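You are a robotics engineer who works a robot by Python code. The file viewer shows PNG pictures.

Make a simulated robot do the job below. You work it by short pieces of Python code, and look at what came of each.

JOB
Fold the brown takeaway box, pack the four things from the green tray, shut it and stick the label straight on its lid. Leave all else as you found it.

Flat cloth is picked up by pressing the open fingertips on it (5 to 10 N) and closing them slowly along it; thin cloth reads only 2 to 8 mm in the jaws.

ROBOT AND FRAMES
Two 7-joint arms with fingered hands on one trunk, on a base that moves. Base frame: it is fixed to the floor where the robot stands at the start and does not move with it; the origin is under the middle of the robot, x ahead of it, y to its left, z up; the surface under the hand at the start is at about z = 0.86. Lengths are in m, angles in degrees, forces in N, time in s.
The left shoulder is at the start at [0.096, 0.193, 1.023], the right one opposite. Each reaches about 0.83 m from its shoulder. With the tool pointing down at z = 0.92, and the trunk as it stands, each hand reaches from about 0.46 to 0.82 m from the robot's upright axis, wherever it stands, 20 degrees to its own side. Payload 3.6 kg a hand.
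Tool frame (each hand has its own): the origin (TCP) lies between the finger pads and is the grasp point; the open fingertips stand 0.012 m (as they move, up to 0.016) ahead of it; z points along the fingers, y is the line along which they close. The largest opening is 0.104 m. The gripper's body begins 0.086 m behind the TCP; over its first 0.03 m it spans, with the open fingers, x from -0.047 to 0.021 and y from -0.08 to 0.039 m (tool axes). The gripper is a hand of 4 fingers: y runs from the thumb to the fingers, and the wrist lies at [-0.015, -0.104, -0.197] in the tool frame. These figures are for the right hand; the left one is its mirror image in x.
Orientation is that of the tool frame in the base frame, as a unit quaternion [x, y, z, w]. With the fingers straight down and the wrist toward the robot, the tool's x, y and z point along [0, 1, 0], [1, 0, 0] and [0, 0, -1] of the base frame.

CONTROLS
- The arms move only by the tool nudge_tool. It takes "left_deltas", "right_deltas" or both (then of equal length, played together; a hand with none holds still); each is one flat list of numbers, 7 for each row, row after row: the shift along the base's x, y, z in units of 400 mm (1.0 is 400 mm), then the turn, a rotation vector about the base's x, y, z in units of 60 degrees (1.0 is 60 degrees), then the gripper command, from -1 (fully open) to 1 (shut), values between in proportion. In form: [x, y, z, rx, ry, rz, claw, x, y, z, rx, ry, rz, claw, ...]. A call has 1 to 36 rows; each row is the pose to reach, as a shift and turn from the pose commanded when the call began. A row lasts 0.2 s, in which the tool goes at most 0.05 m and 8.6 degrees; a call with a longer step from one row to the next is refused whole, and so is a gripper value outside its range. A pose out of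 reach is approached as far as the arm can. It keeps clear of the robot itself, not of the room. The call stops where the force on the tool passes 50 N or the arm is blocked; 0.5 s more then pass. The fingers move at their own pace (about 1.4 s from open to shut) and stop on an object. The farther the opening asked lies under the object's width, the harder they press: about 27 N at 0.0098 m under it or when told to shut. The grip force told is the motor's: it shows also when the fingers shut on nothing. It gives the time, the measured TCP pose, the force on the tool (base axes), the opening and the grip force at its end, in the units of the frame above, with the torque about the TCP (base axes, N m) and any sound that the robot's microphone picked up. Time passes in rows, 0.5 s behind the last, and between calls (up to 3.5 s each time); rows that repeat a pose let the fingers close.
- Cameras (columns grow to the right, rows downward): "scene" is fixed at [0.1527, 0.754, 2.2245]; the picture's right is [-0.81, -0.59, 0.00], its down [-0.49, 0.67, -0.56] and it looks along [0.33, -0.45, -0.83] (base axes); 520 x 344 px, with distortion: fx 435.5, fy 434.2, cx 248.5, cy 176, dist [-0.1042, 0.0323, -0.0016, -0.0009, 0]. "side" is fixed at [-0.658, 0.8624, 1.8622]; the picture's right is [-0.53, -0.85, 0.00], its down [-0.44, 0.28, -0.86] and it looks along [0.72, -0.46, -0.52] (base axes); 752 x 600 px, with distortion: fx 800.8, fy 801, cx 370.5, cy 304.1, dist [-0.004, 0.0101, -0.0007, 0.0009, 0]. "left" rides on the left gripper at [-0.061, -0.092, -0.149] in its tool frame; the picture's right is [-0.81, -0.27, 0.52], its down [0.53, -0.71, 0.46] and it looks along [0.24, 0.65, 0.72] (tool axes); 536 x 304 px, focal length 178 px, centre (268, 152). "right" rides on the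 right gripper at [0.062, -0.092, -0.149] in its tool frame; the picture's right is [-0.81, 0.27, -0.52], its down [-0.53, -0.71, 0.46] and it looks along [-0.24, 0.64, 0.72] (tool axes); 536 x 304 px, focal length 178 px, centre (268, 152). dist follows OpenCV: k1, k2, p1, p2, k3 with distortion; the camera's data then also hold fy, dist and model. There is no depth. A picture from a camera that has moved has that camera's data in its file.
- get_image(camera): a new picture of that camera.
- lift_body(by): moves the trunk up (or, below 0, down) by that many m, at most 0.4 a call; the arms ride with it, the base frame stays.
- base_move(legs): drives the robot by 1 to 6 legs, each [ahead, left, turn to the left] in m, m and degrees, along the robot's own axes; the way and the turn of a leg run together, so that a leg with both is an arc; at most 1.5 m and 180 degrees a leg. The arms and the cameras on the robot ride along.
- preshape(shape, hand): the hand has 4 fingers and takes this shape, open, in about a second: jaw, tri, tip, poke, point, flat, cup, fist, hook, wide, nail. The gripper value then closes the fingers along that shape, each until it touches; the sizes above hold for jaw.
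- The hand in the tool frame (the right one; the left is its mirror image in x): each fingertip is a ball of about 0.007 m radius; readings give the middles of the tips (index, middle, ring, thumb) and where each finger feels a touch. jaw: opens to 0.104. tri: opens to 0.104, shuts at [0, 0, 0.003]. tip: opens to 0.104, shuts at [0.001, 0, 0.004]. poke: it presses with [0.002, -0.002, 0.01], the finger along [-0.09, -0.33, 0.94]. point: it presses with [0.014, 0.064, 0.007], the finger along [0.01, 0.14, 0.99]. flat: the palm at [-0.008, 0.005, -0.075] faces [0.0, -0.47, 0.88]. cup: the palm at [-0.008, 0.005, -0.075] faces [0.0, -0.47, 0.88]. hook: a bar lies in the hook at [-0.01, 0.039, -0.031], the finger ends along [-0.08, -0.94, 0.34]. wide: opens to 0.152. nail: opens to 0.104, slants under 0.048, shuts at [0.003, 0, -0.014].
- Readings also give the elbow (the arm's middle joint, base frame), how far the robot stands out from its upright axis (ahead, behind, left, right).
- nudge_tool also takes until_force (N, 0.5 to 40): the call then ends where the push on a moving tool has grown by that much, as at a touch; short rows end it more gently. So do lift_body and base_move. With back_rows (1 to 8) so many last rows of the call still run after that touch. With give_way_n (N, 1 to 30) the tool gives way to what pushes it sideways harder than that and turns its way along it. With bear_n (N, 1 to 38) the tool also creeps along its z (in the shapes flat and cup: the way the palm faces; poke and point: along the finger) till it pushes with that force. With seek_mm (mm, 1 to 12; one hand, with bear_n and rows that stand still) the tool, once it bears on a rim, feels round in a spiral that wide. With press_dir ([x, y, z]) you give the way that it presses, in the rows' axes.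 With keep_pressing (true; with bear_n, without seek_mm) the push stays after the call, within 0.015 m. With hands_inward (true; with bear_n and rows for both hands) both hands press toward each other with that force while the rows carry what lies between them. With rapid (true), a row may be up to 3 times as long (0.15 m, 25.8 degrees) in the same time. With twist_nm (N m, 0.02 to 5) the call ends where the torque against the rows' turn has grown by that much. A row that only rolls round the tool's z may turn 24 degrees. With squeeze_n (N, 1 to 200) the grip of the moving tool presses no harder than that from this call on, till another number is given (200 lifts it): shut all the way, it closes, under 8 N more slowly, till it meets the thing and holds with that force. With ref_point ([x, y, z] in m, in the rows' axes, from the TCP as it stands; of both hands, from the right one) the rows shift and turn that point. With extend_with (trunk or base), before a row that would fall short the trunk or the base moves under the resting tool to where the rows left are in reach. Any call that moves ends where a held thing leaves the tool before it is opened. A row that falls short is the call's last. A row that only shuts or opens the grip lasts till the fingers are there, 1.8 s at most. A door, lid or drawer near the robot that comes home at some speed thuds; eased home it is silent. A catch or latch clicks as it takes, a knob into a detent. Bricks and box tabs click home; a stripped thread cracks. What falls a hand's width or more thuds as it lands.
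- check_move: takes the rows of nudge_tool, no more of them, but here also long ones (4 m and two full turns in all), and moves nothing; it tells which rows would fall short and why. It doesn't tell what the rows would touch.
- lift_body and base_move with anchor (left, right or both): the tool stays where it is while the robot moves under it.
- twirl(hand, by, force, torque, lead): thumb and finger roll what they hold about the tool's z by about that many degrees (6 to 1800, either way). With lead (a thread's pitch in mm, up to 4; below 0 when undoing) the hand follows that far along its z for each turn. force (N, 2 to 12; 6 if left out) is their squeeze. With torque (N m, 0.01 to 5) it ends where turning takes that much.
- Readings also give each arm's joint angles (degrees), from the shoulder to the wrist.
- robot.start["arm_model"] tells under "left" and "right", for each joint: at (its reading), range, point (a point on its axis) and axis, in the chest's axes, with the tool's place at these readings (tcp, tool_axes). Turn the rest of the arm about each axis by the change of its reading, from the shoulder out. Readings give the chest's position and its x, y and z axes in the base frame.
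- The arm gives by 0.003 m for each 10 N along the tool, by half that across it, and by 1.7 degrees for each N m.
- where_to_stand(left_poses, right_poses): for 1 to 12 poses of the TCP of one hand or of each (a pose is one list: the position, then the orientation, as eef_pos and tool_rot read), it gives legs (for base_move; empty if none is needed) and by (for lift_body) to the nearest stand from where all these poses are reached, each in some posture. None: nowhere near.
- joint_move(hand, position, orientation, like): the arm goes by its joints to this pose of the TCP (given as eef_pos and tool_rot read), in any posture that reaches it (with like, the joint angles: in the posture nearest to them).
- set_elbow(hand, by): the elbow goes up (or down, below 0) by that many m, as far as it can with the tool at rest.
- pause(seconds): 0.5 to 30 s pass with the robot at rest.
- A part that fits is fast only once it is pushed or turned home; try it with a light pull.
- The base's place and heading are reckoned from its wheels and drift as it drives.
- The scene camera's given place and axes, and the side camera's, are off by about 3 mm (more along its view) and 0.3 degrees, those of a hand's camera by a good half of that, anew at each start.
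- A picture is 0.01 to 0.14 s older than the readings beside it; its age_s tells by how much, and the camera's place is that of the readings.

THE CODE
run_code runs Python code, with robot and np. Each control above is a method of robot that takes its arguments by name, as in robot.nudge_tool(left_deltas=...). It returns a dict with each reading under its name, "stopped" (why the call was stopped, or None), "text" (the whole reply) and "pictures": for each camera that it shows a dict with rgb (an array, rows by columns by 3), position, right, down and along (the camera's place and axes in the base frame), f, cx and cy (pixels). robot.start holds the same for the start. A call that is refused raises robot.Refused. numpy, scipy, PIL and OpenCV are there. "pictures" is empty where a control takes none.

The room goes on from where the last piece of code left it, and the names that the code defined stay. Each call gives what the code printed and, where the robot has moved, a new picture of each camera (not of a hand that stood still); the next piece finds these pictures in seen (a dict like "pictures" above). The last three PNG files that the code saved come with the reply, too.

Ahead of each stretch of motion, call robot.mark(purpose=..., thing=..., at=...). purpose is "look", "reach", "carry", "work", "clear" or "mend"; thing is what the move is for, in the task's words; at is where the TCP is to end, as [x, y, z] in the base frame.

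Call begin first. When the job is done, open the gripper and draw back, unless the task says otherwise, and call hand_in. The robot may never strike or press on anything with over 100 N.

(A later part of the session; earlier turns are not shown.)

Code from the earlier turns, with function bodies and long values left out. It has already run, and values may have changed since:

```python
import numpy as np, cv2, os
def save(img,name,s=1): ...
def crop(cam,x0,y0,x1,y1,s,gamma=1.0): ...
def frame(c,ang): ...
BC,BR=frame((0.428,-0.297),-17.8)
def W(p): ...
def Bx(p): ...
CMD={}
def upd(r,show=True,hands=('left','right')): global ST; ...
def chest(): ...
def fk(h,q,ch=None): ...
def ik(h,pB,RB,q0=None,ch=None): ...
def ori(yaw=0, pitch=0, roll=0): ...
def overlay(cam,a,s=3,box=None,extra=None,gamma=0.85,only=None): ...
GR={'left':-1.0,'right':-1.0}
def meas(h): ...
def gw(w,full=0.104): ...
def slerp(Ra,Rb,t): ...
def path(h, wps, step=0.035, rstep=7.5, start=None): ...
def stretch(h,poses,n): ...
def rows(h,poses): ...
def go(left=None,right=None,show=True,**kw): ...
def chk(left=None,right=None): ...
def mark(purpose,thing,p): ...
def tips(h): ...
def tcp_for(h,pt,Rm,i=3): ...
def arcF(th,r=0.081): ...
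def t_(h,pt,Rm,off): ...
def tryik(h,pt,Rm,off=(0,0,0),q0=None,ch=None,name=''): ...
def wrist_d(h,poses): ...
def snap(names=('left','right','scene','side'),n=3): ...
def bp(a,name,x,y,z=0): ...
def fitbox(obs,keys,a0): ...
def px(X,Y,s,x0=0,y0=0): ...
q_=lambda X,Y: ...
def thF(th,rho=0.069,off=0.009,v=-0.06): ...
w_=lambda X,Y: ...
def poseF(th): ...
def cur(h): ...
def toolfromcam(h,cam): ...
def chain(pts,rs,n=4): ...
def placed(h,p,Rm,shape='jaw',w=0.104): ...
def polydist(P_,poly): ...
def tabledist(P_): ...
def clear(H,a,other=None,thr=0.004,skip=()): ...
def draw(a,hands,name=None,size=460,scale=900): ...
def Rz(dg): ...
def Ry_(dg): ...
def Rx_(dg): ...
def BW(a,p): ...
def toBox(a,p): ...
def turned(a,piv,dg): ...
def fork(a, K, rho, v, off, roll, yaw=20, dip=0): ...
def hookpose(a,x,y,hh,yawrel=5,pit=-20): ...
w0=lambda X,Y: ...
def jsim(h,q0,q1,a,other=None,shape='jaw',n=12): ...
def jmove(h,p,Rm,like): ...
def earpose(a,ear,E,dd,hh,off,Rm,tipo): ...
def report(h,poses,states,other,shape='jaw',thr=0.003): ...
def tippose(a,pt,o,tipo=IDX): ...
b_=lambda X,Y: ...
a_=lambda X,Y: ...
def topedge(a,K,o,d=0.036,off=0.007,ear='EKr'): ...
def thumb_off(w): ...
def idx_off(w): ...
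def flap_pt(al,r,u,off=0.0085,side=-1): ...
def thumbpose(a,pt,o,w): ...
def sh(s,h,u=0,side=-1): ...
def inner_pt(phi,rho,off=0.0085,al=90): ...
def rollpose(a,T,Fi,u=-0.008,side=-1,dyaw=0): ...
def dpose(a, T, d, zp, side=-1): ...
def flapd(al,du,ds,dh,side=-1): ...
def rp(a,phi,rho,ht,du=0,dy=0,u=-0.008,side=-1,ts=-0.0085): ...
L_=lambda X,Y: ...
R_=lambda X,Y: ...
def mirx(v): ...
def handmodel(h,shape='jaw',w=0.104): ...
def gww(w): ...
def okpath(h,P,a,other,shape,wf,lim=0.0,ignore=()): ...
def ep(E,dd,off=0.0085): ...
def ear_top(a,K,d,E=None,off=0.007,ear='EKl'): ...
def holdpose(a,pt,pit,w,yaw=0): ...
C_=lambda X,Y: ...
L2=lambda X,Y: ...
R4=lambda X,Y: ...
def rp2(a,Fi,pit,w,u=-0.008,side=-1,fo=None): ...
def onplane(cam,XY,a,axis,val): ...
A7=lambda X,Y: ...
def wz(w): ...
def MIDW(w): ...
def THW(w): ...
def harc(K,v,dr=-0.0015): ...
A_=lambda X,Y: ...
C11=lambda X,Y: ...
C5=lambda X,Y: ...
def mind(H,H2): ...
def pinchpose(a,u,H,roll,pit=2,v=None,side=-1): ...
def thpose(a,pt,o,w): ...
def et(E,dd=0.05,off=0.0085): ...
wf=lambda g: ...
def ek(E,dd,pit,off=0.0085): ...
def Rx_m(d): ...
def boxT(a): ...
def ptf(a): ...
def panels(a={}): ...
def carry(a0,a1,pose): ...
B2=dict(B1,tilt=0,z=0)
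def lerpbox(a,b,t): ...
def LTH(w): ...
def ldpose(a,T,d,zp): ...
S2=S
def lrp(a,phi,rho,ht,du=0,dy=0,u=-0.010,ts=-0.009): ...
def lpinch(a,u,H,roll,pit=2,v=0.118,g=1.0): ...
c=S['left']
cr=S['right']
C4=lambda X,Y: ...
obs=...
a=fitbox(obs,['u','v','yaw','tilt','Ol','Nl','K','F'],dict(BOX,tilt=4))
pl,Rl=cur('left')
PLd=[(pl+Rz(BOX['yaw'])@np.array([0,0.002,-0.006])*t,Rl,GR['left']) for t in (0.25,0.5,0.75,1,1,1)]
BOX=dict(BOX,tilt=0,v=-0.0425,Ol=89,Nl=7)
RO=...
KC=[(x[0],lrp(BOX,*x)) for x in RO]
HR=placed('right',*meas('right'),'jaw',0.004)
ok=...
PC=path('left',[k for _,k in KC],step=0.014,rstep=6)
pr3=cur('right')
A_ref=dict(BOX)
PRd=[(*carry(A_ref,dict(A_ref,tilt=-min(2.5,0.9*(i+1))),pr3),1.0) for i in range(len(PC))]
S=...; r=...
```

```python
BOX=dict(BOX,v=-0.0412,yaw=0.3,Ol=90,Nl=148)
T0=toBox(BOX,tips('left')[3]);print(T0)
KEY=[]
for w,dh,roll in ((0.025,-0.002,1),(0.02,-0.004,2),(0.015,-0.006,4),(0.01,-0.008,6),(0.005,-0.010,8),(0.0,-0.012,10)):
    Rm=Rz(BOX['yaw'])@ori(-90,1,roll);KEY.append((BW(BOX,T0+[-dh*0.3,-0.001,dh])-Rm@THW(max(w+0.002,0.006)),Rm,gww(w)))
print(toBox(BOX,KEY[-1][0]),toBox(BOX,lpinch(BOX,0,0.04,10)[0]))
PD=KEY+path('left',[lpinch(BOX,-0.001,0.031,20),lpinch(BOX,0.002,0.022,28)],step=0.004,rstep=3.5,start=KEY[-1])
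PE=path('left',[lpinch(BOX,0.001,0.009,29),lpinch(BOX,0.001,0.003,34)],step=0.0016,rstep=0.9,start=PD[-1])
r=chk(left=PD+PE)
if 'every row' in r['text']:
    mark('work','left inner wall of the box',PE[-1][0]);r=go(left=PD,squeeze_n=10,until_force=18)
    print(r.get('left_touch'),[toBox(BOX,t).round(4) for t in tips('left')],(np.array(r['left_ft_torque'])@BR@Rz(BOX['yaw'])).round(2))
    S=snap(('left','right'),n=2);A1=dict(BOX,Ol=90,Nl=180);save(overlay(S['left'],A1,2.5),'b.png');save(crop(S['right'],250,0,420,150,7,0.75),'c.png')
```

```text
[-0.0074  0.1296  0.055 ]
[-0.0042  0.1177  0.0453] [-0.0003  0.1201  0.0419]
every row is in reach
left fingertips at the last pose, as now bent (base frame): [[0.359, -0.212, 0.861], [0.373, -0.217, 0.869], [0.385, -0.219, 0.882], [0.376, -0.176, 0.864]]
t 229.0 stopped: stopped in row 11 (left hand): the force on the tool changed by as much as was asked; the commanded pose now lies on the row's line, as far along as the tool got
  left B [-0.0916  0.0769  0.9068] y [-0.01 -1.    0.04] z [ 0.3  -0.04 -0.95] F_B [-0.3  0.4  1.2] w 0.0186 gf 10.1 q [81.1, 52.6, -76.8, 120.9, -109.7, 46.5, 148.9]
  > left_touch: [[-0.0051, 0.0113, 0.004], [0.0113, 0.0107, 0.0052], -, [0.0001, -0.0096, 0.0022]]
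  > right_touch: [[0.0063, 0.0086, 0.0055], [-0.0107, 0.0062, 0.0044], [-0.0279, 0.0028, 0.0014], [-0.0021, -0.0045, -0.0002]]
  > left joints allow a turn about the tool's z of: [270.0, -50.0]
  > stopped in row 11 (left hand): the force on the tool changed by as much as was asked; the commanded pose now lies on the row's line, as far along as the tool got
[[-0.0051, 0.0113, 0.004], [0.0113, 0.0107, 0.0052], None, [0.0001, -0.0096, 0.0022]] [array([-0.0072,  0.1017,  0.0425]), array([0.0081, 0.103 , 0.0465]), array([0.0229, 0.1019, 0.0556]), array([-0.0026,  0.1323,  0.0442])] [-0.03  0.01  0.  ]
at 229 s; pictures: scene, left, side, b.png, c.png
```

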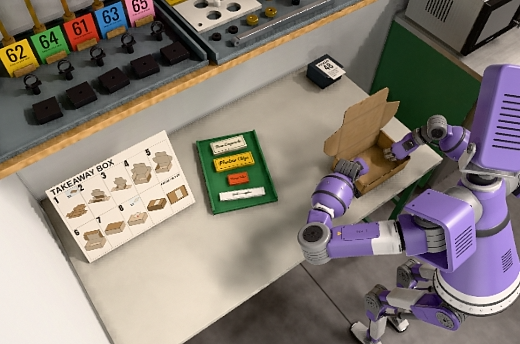

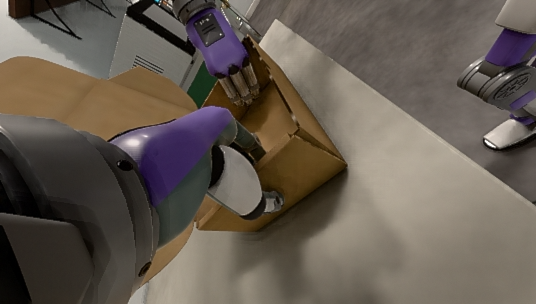

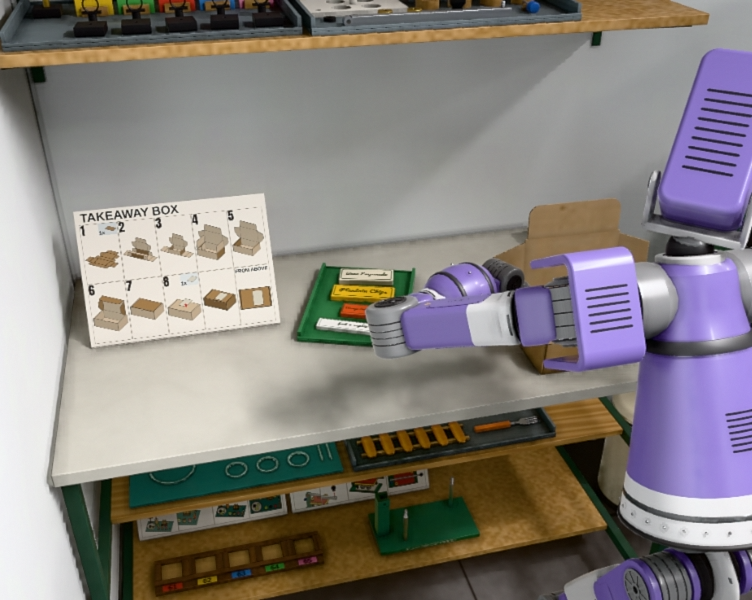

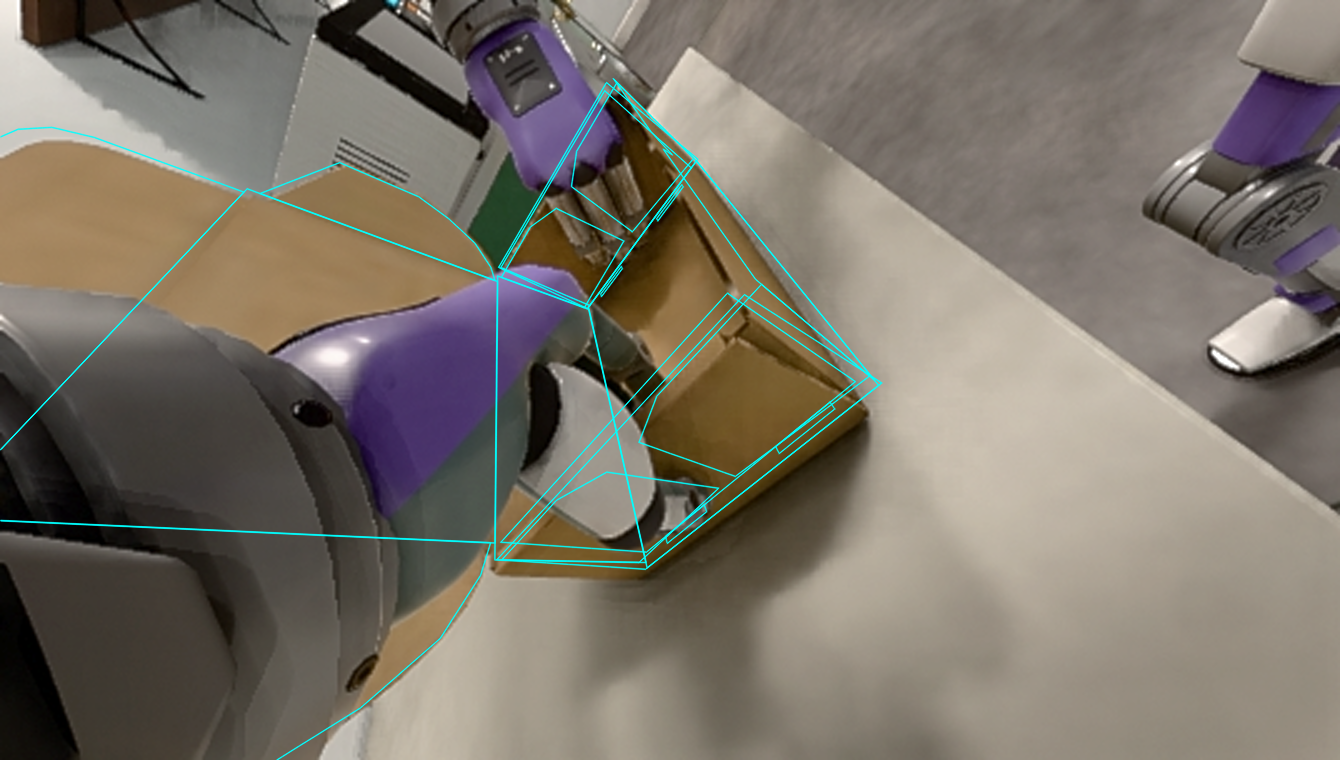

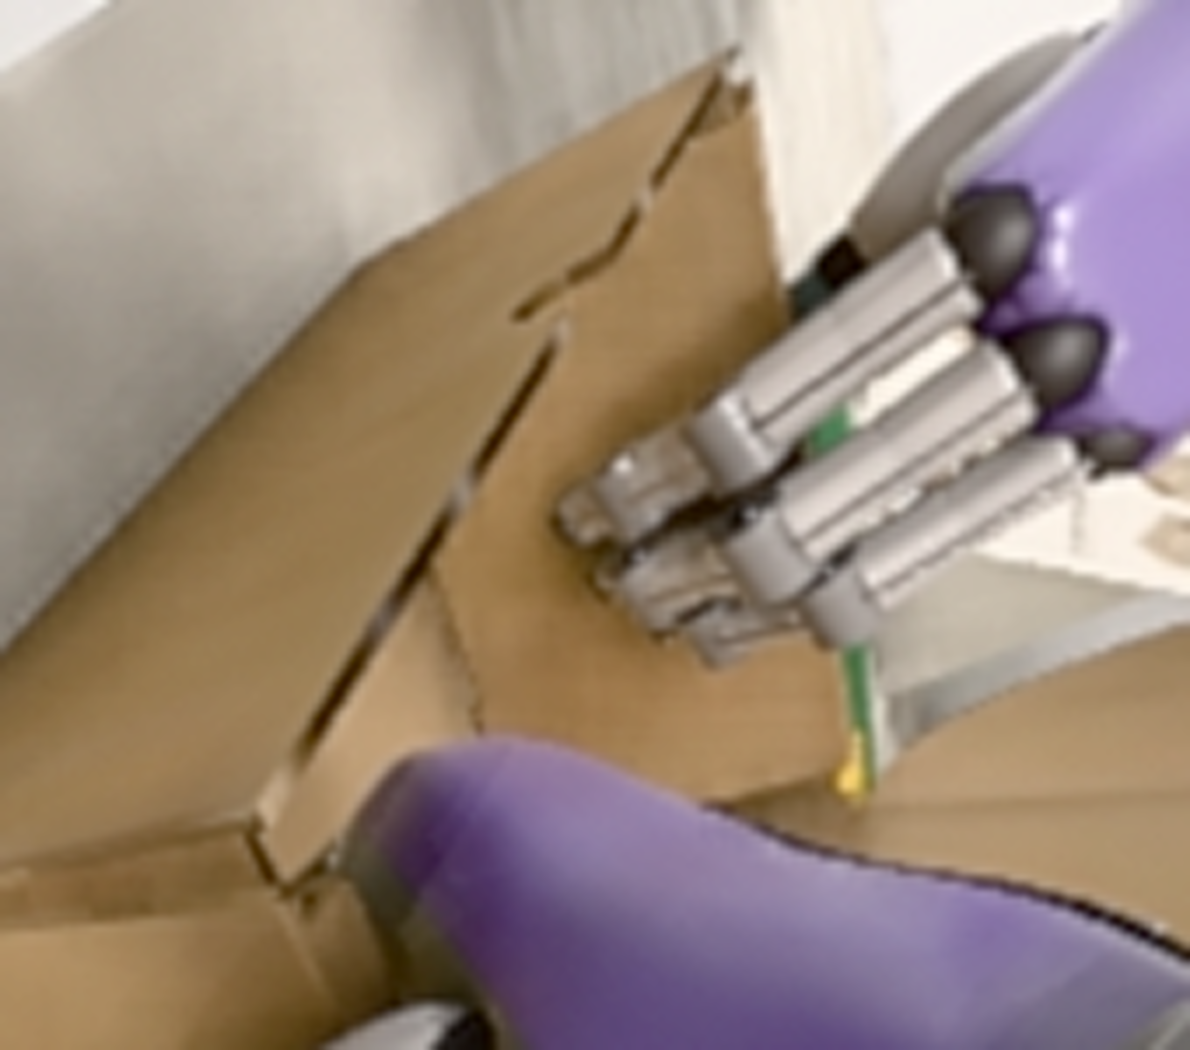

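```python
CMD.pop('left',None);pl,Rl=cur('left');GR['left']=1.0
P=[(pl+Rz(BOX['yaw'])@np.array([0,0.0012*i,0.0006*i]),Rl,1.0) for i in (1,2,3,4,4,4)]
mark('work','left inner wall of the box',P[-1][0]);r=go(left=P,squeeze_n=25)
print(r.get('left_touch'),[toBox(BOX,t).round(4) for t in tips('left')],(np.array(r['left_ft_torque'])@BR@Rz(BOX['yaw'])).round(2))
S=snap(('left','right'),n=3);save(crop(S['left'],180,10,400,250,5,0.75),'b.png');save(crop(S['right'],250,0,420,150,7,0.75),'c.png')
```

```text
t 230.7 stopped: None
  left B [-0.0923  0.0804  0.9069] y [-0.01 -1.    0.04] z [ 0.3  -0.04 -0.95] F_B [-0.2  1.7 -0.3] w 0.0128 gf 20.0 q [81.0, 53.5, -76.5, 121.0, -108.7, 46.4, 147.9]
  > left_mean force: [-0.12, -0.26, 0.22]
  > left_touch: [[-0.0053, 0.0063, 0.0021], [0.0113, 0.0061, 0.0023], [0.0273, 0.0071, -0.0011], [-0.0007, -0.0046, -0.0005]]
  > right_mean force: [0.2, 1.2, 3.07]
  > right_touch: [[0.0073, 0.0095, 0.0063], [-0.011, 0.0057, 0.004], [-0.0279, 0.0025, 0.0005], [-0.0021, -0.0047, -0.0001]]
  > left joints allow a turn about the tool's z of: [270.0, -50.0]
[[-0.0053, 0.0063, 0.0021], [0.0113, 0.0061, 0.0023], [0.0273, 0.0071, -0.0011], [-0.0007, -0.0046, -0.0005]] [array([-0.0074,  0.1108,  0.042 ]), array([0.0086, 0.1109, 0.0474]), array([0.0213, 0.1092, 0.0565]), array([-0.0031,  0.13  ,  0.0455])] [ 0.04 -0.02 -0.05]
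at 231 s; pictures: scene, left, side, b.png, c.png
```

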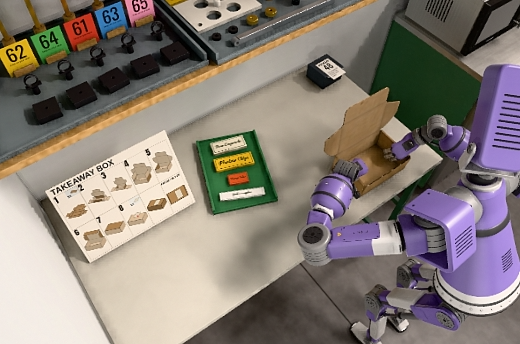

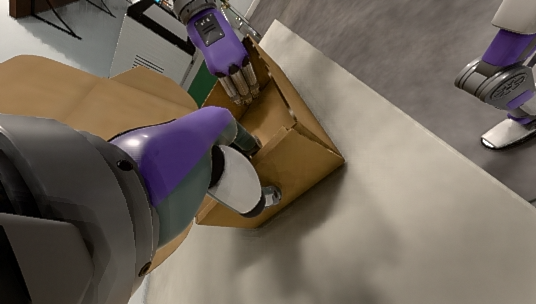

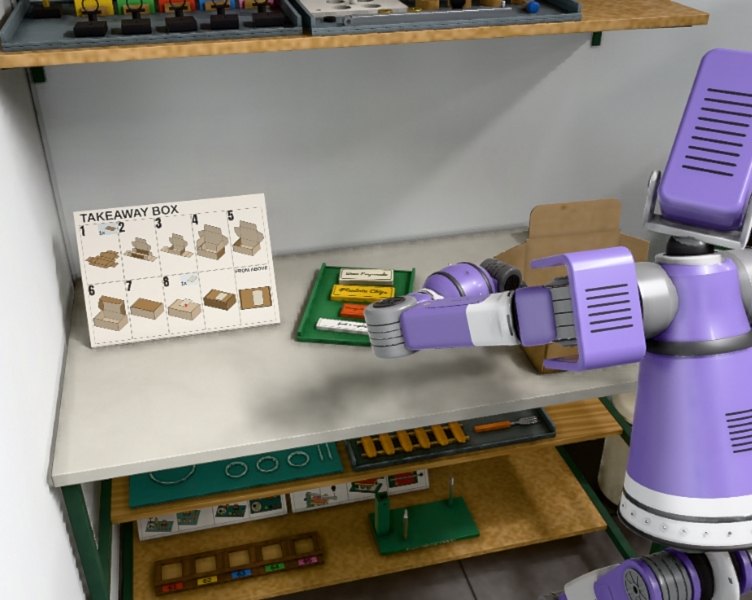

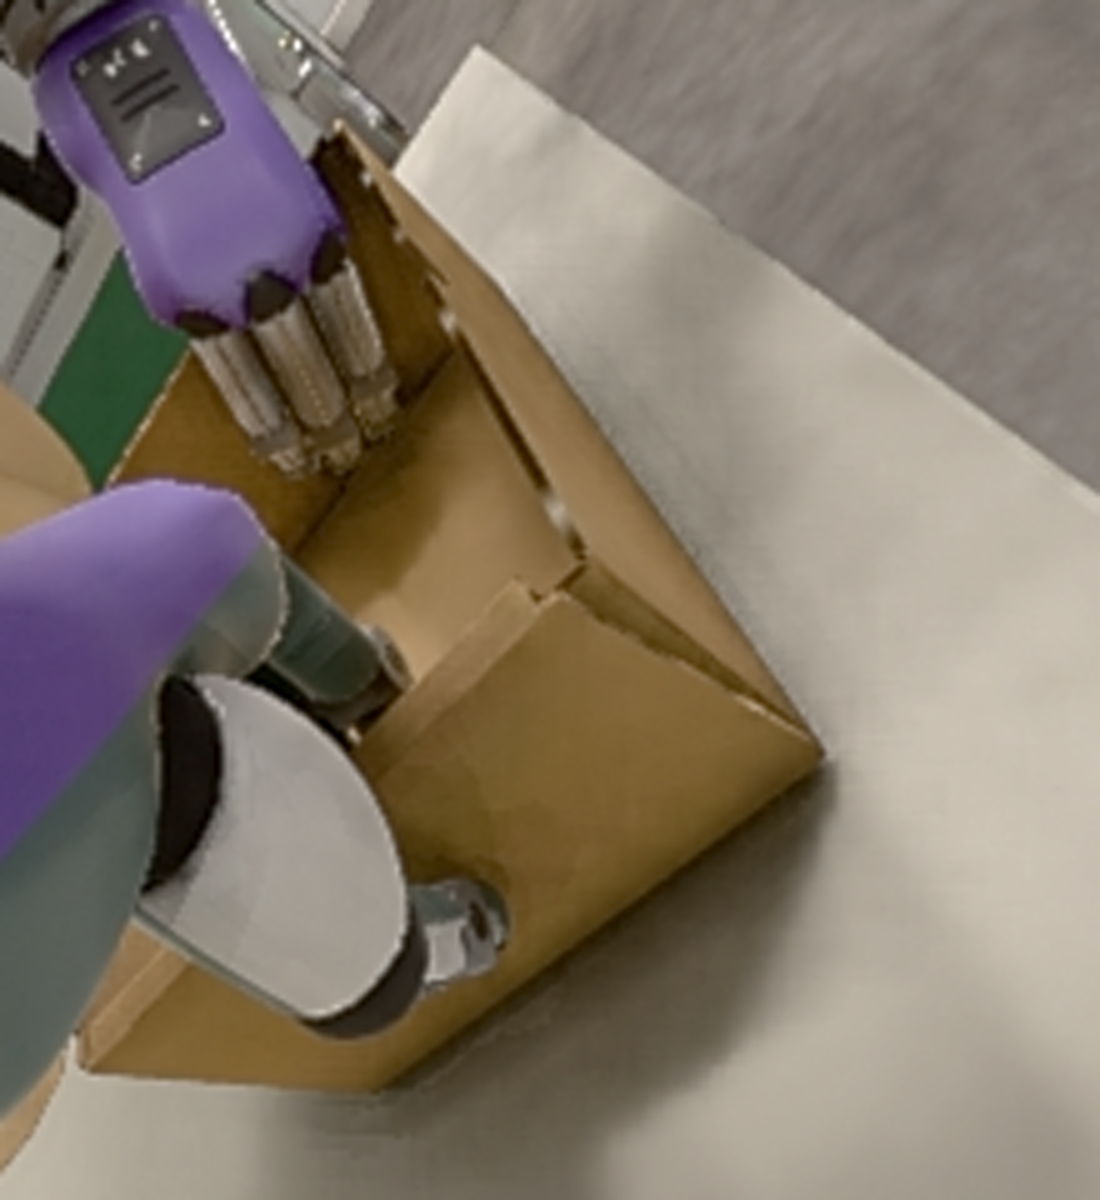

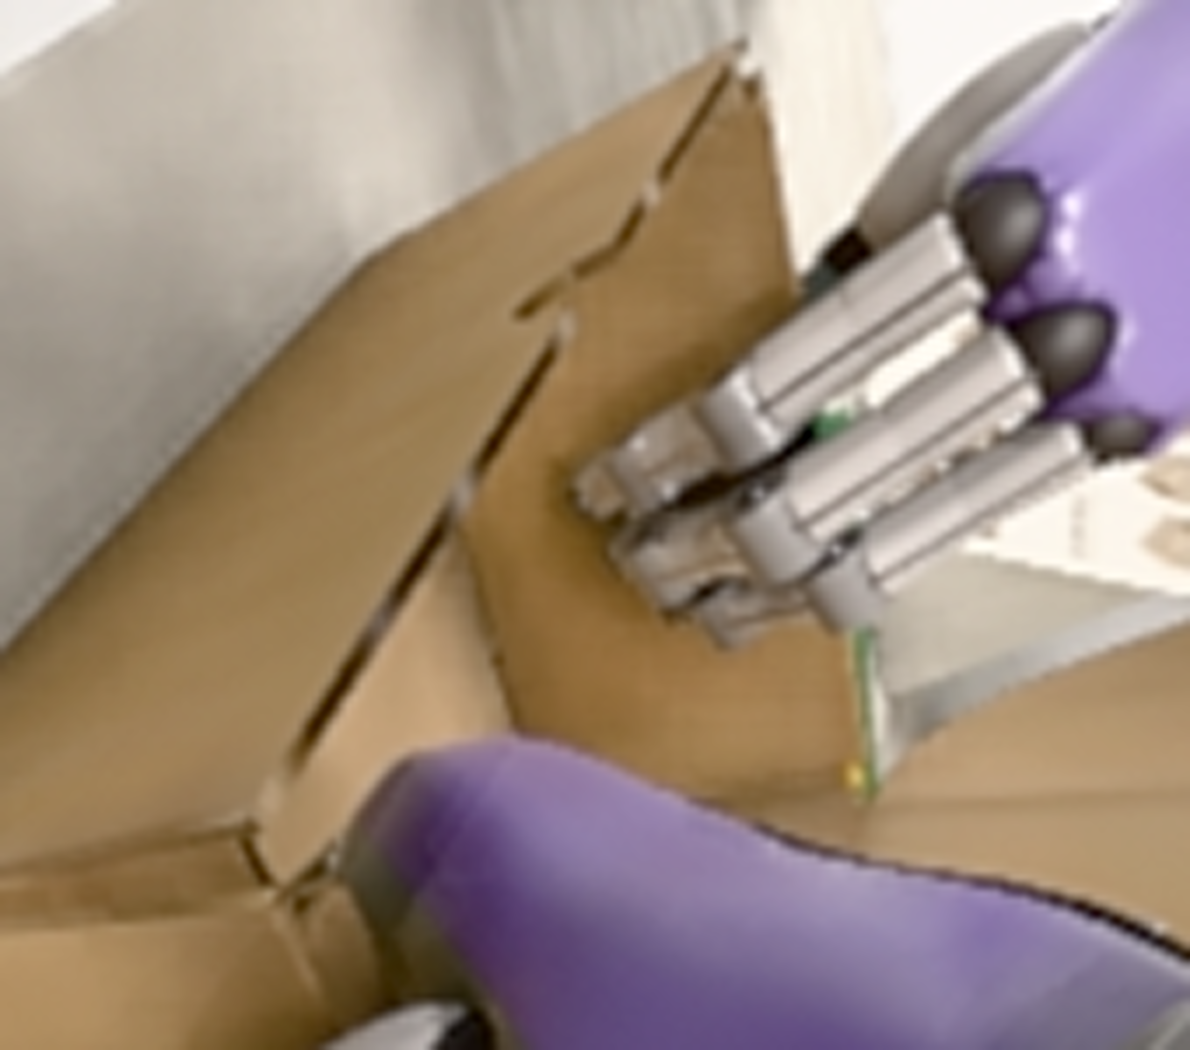

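```python
CMD.pop('right',None)
PD=path('left',[lpinch(BOX,0.002,0.033,22,v=0.1205),lpinch(BOX,0.005,0.022,28,v=0.1205)],step=0.004,rstep=3)
PE=path('left',[lpinch(BOX,0.004,0.010,29,v=0.1205),lpinch(BOX,0.003,0.005,33.5,v=0.1205)],step=0.002,rstep=0.9,start=PD[-1])
r=chk(left=PD+PE);print(len(PD),len(PE))
if 'every row' in r['text']:
    mark('work','left inner wall of the box',PE[-1][0]);r=go(left=PD+PE+[PE[-1]],squeeze_n=10,until_force=38)
    print(r.get('left_touch'),[toBox(BOX,t).round(4) for t in tips('left')],(np.array(r['left_ft_torque'])@BR@Rz(BOX['yaw'])).round(2),r['right_wrist_force'])
    S=snap(('left','right'),n=3);save(crop(S['left'],180,10,400,250,5,0.75),'b.png');save(crop(S['right'],250,0,420,150,7,0.75),'c.png')
```

```text
every row is in reach
left fingertips at the last pose, as now bent (base frame): [[0.363, -0.203, 0.86], [0.377, -0.208, 0.87], [0.387, -0.214, 0.882], [0.373, -0.186, 0.865]]
7 12
t 234.9 stopped: None
  left B [-0.0852  0.079   0.8782] y [-0.   -1.    0.03] z [ 0.53 -0.03 -0.85] F_B [ 6.1  0.6 25.3] w 0.0103 gf 9.6 q [65.8, 53.4, -71.0, 124.3, -135.4, 40.6, 151.5]
  > left_touch: [[-0.0061, 0.0046, 0.0035], [0.011, 0.0045, 0.0034], [0.0282, 0.0051, -0.0001], [0.0004, -0.0048, 0.002]]
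  > right_touch: [[0.007, 0.0092, 0.0059], [-0.0113, 0.0059, 0.0039], [-0.0265, 0.0025, 0.0002], [-0.0026, -0.0031, -0.0002]]
  > left joints allow a turn about the tool's z of: [250.0, -30.0]
  > heard: click, click
[[-0.0061, 0.0046, 0.0035], [0.011, 0.0045, 0.0034], [0.0282, 0.0051, -0.0001], [0.0004, -0.0048, 0.002]] [array([0.0008, 0.1105, 0.0119]), array([0.0154, 0.1096, 0.02  ]), array([0.027 , 0.11  , 0.0328]), array([0.0058, 0.1303, 0.0165])] [0.26 1.51 0.23] [-1.7, -0.8, 4.8]
at 235 s; pictures: scene, left, side, b.png, c.png
```

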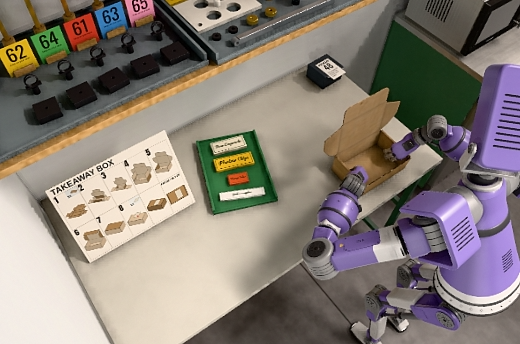

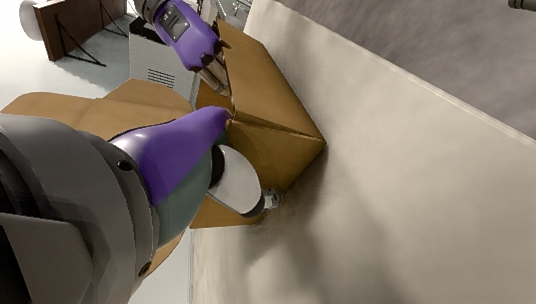

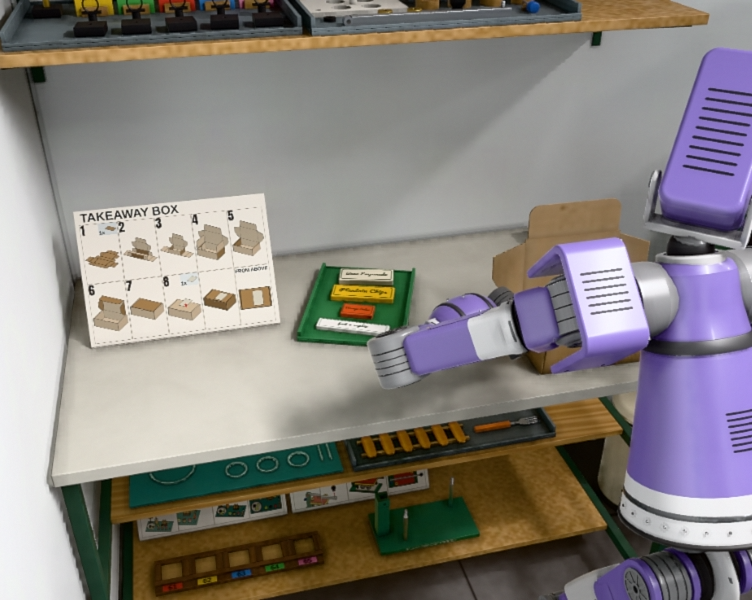

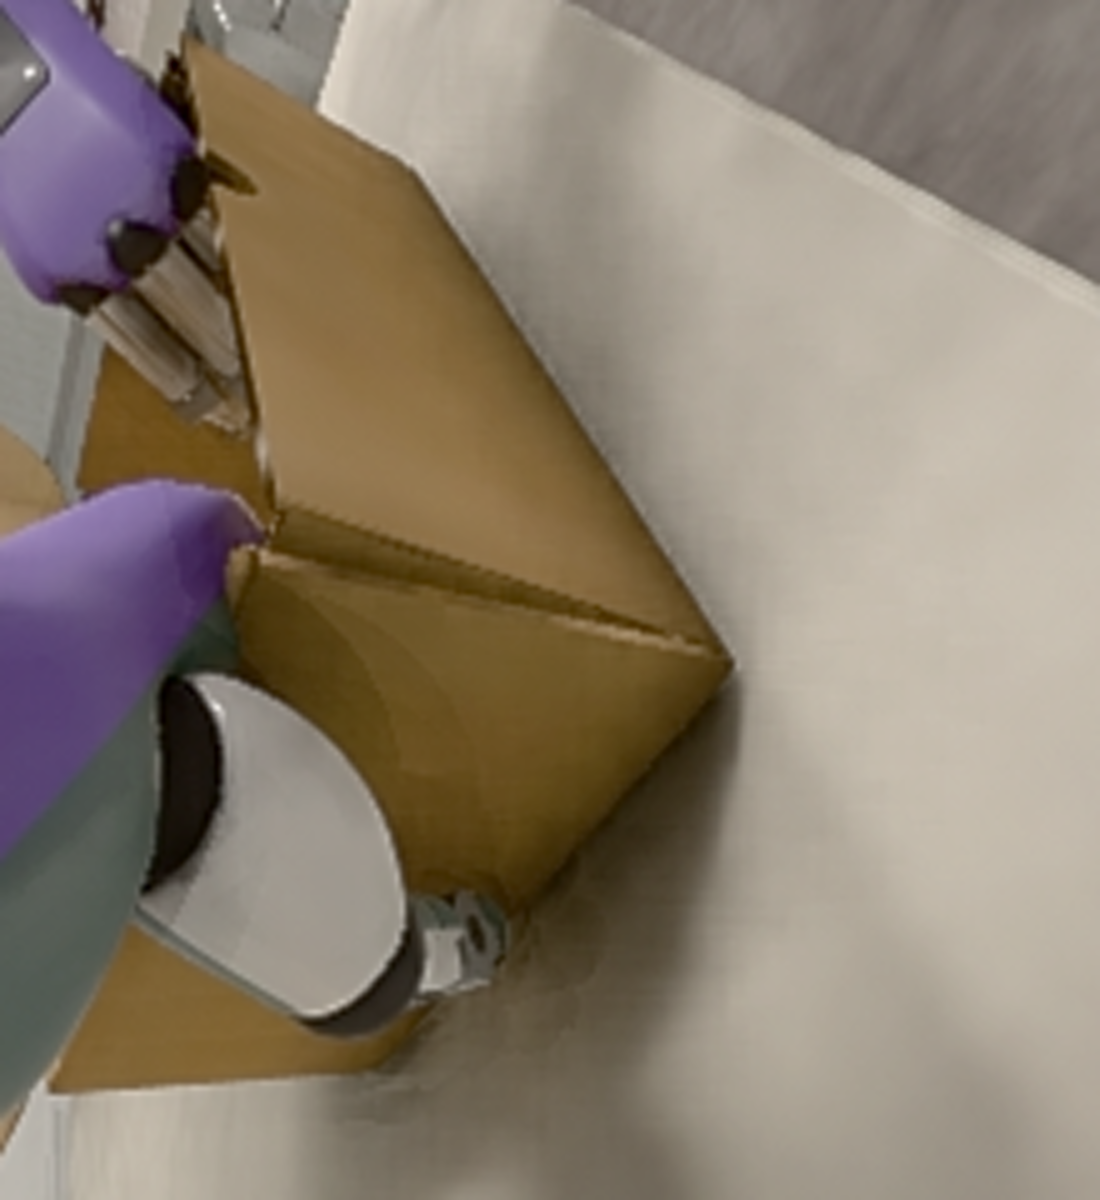

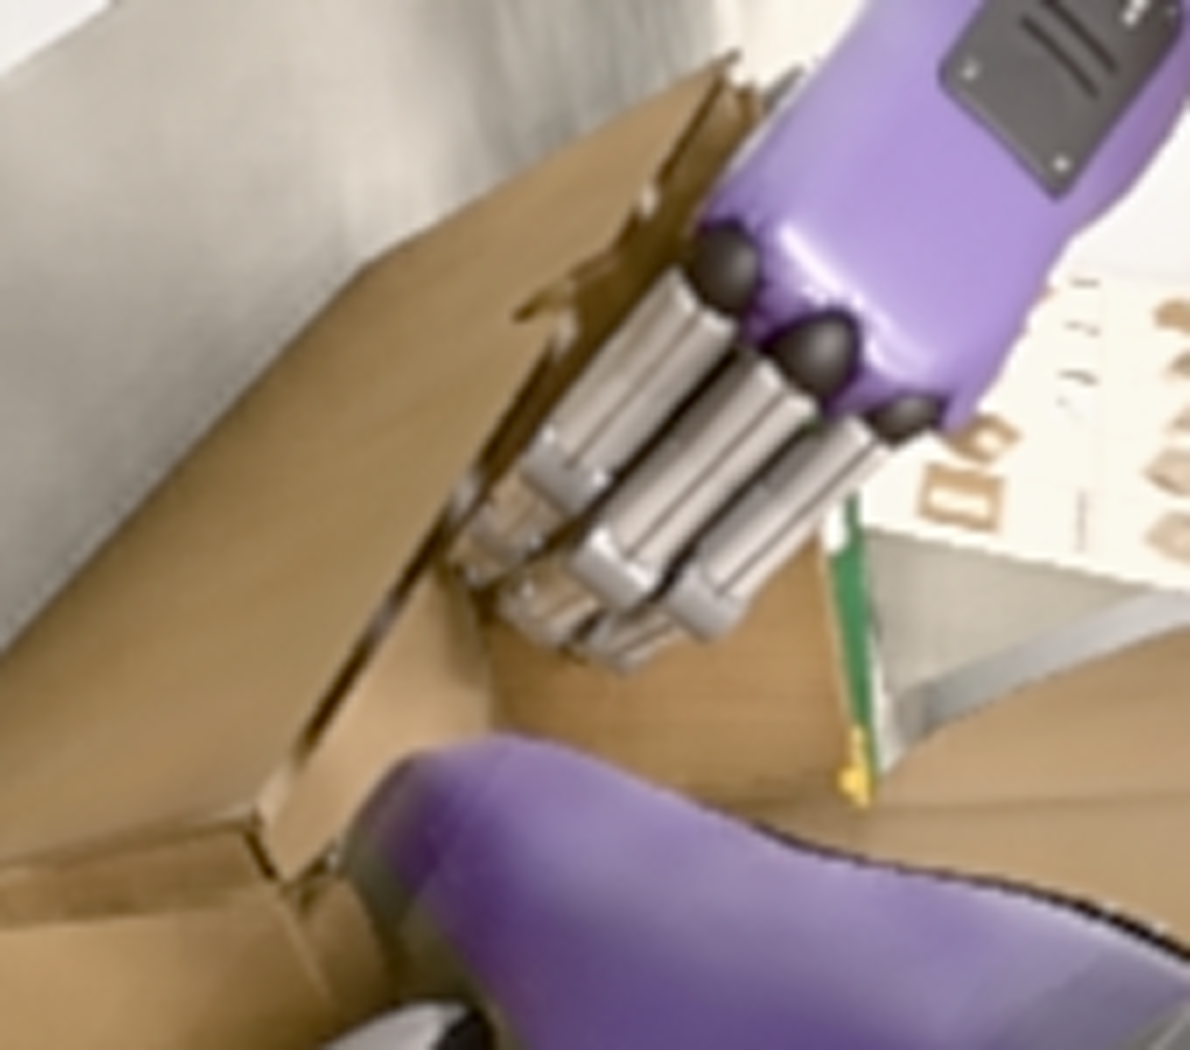

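```python
import inspect
BOX['Nl']=180
S3=snap(n=6)
print(type(S3), S3.keys() if hasattr(S3,'keys') else None)
save(crop(S3['scene'],150,60,420,300,5),'a.png')
save(crop(S3['side'],250,150,650,450,3.5),'b.png')
save(crop(S3['left'],0,0,536,304,2.6),'c.png')
```

```text
<class 'dict'> dict_keys(['left', 'right', 'scene', 'side'])
at 235 s; pictures: a.png, b.png, c.png
```

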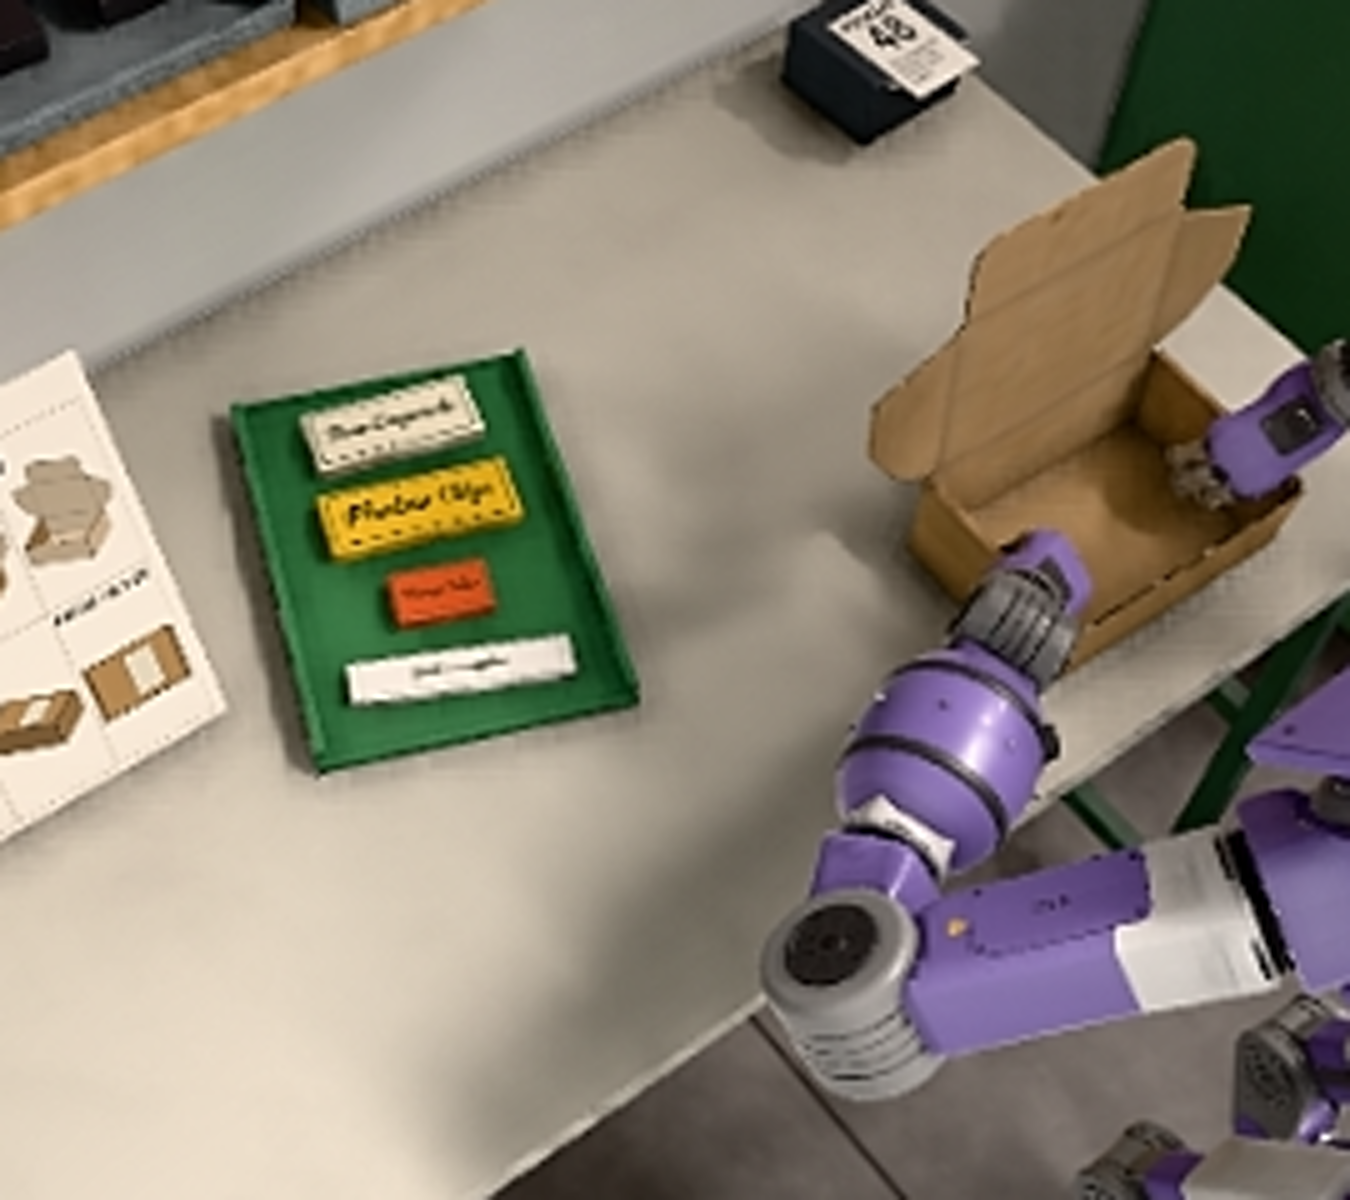

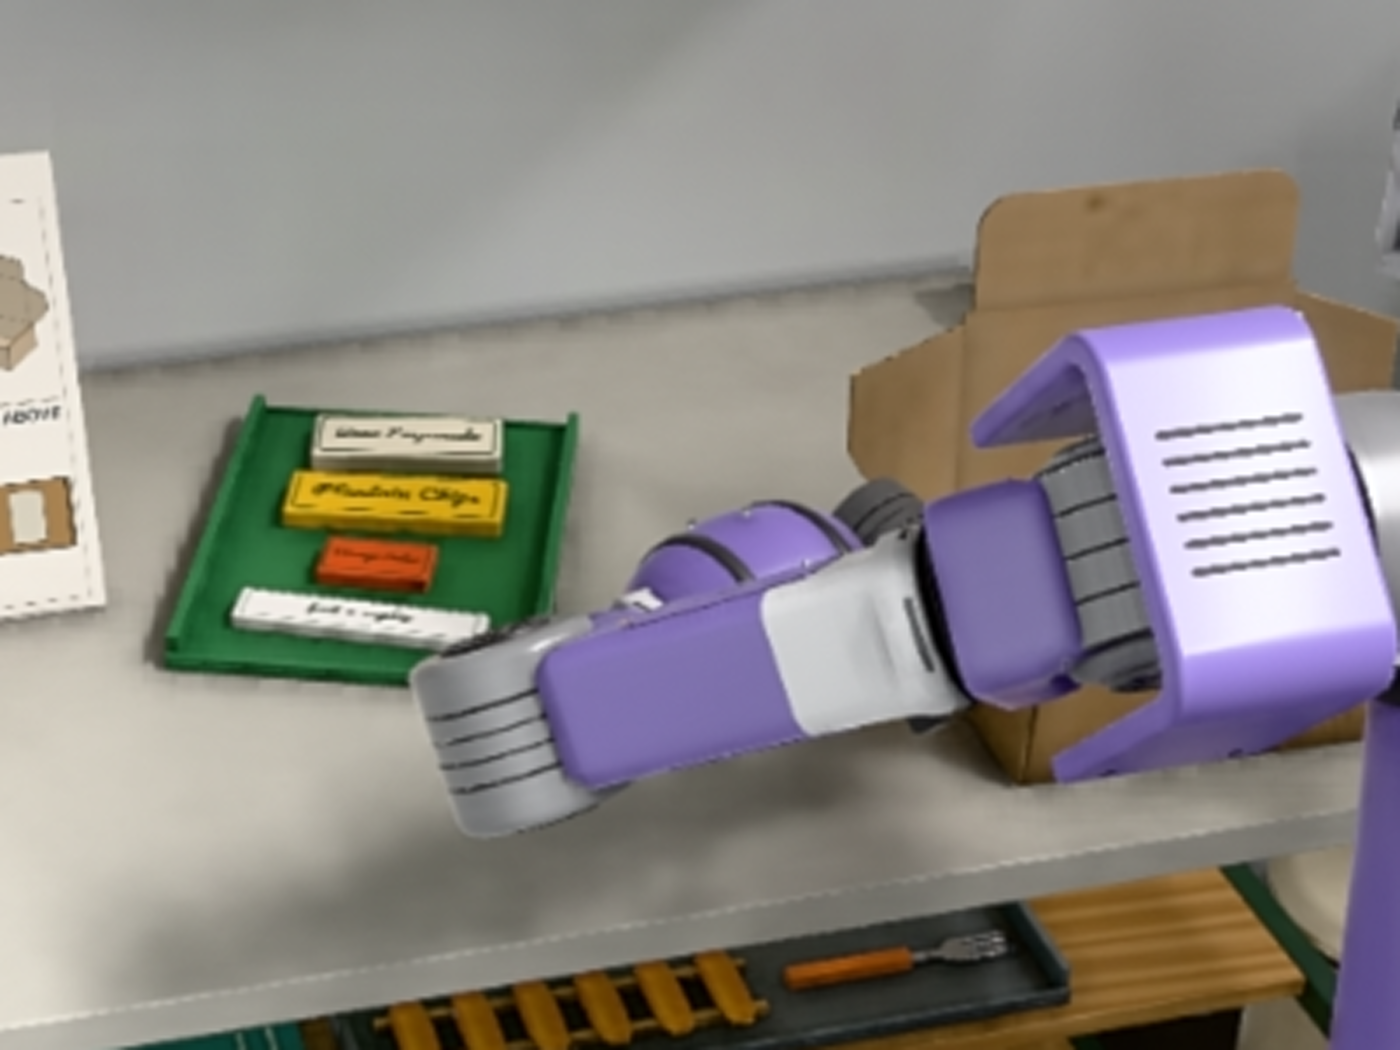

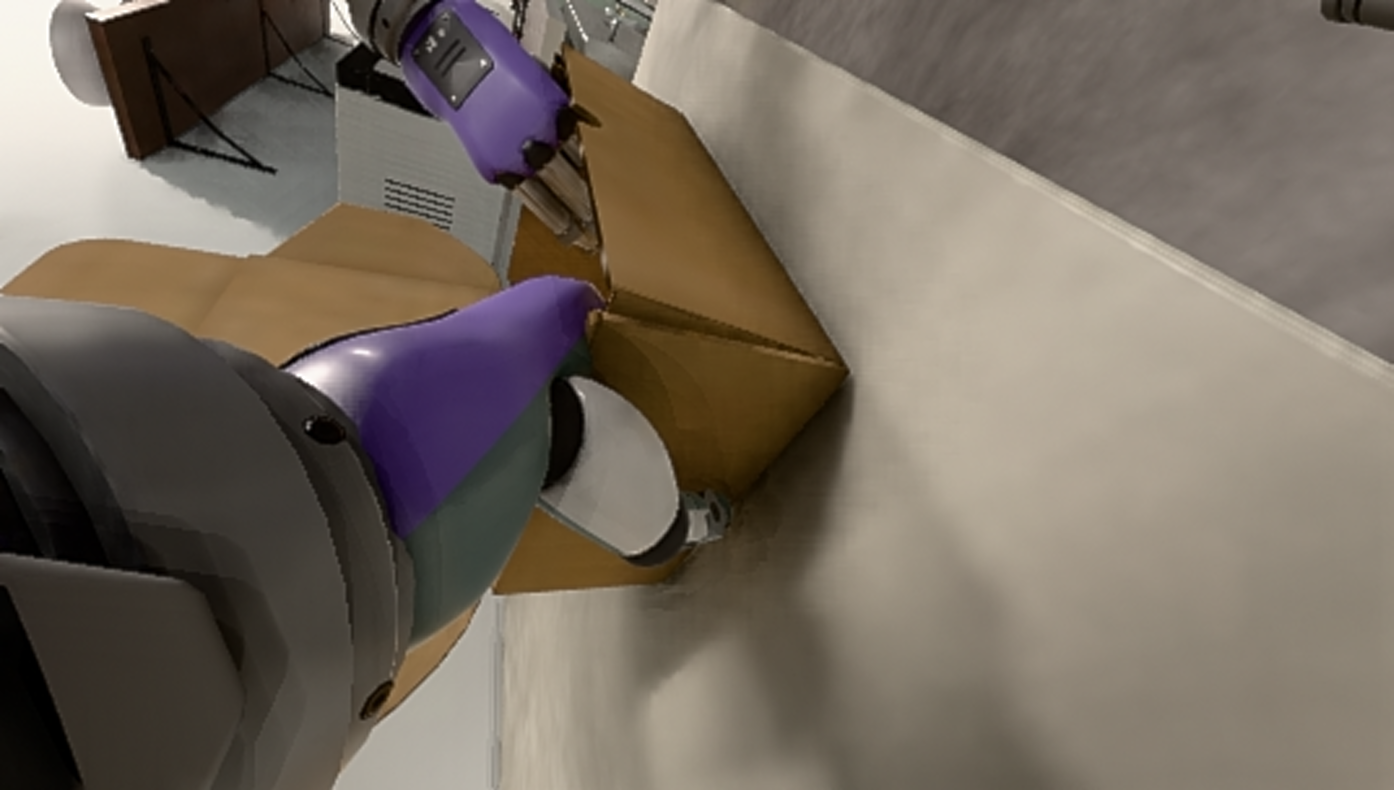

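```python
S3s=snap(('scene','side'),n=12)
save(crop(S3s['scene'],195,125,285,220,13),'a.png')
save(crop(S3s['side'],295,255,420,350,11),'b.png')
save(crop(S2['left'],0,0,536,304,2.6),'c.png')
```

```text
at 235 s; pictures: a.png, b.png, c.png
```

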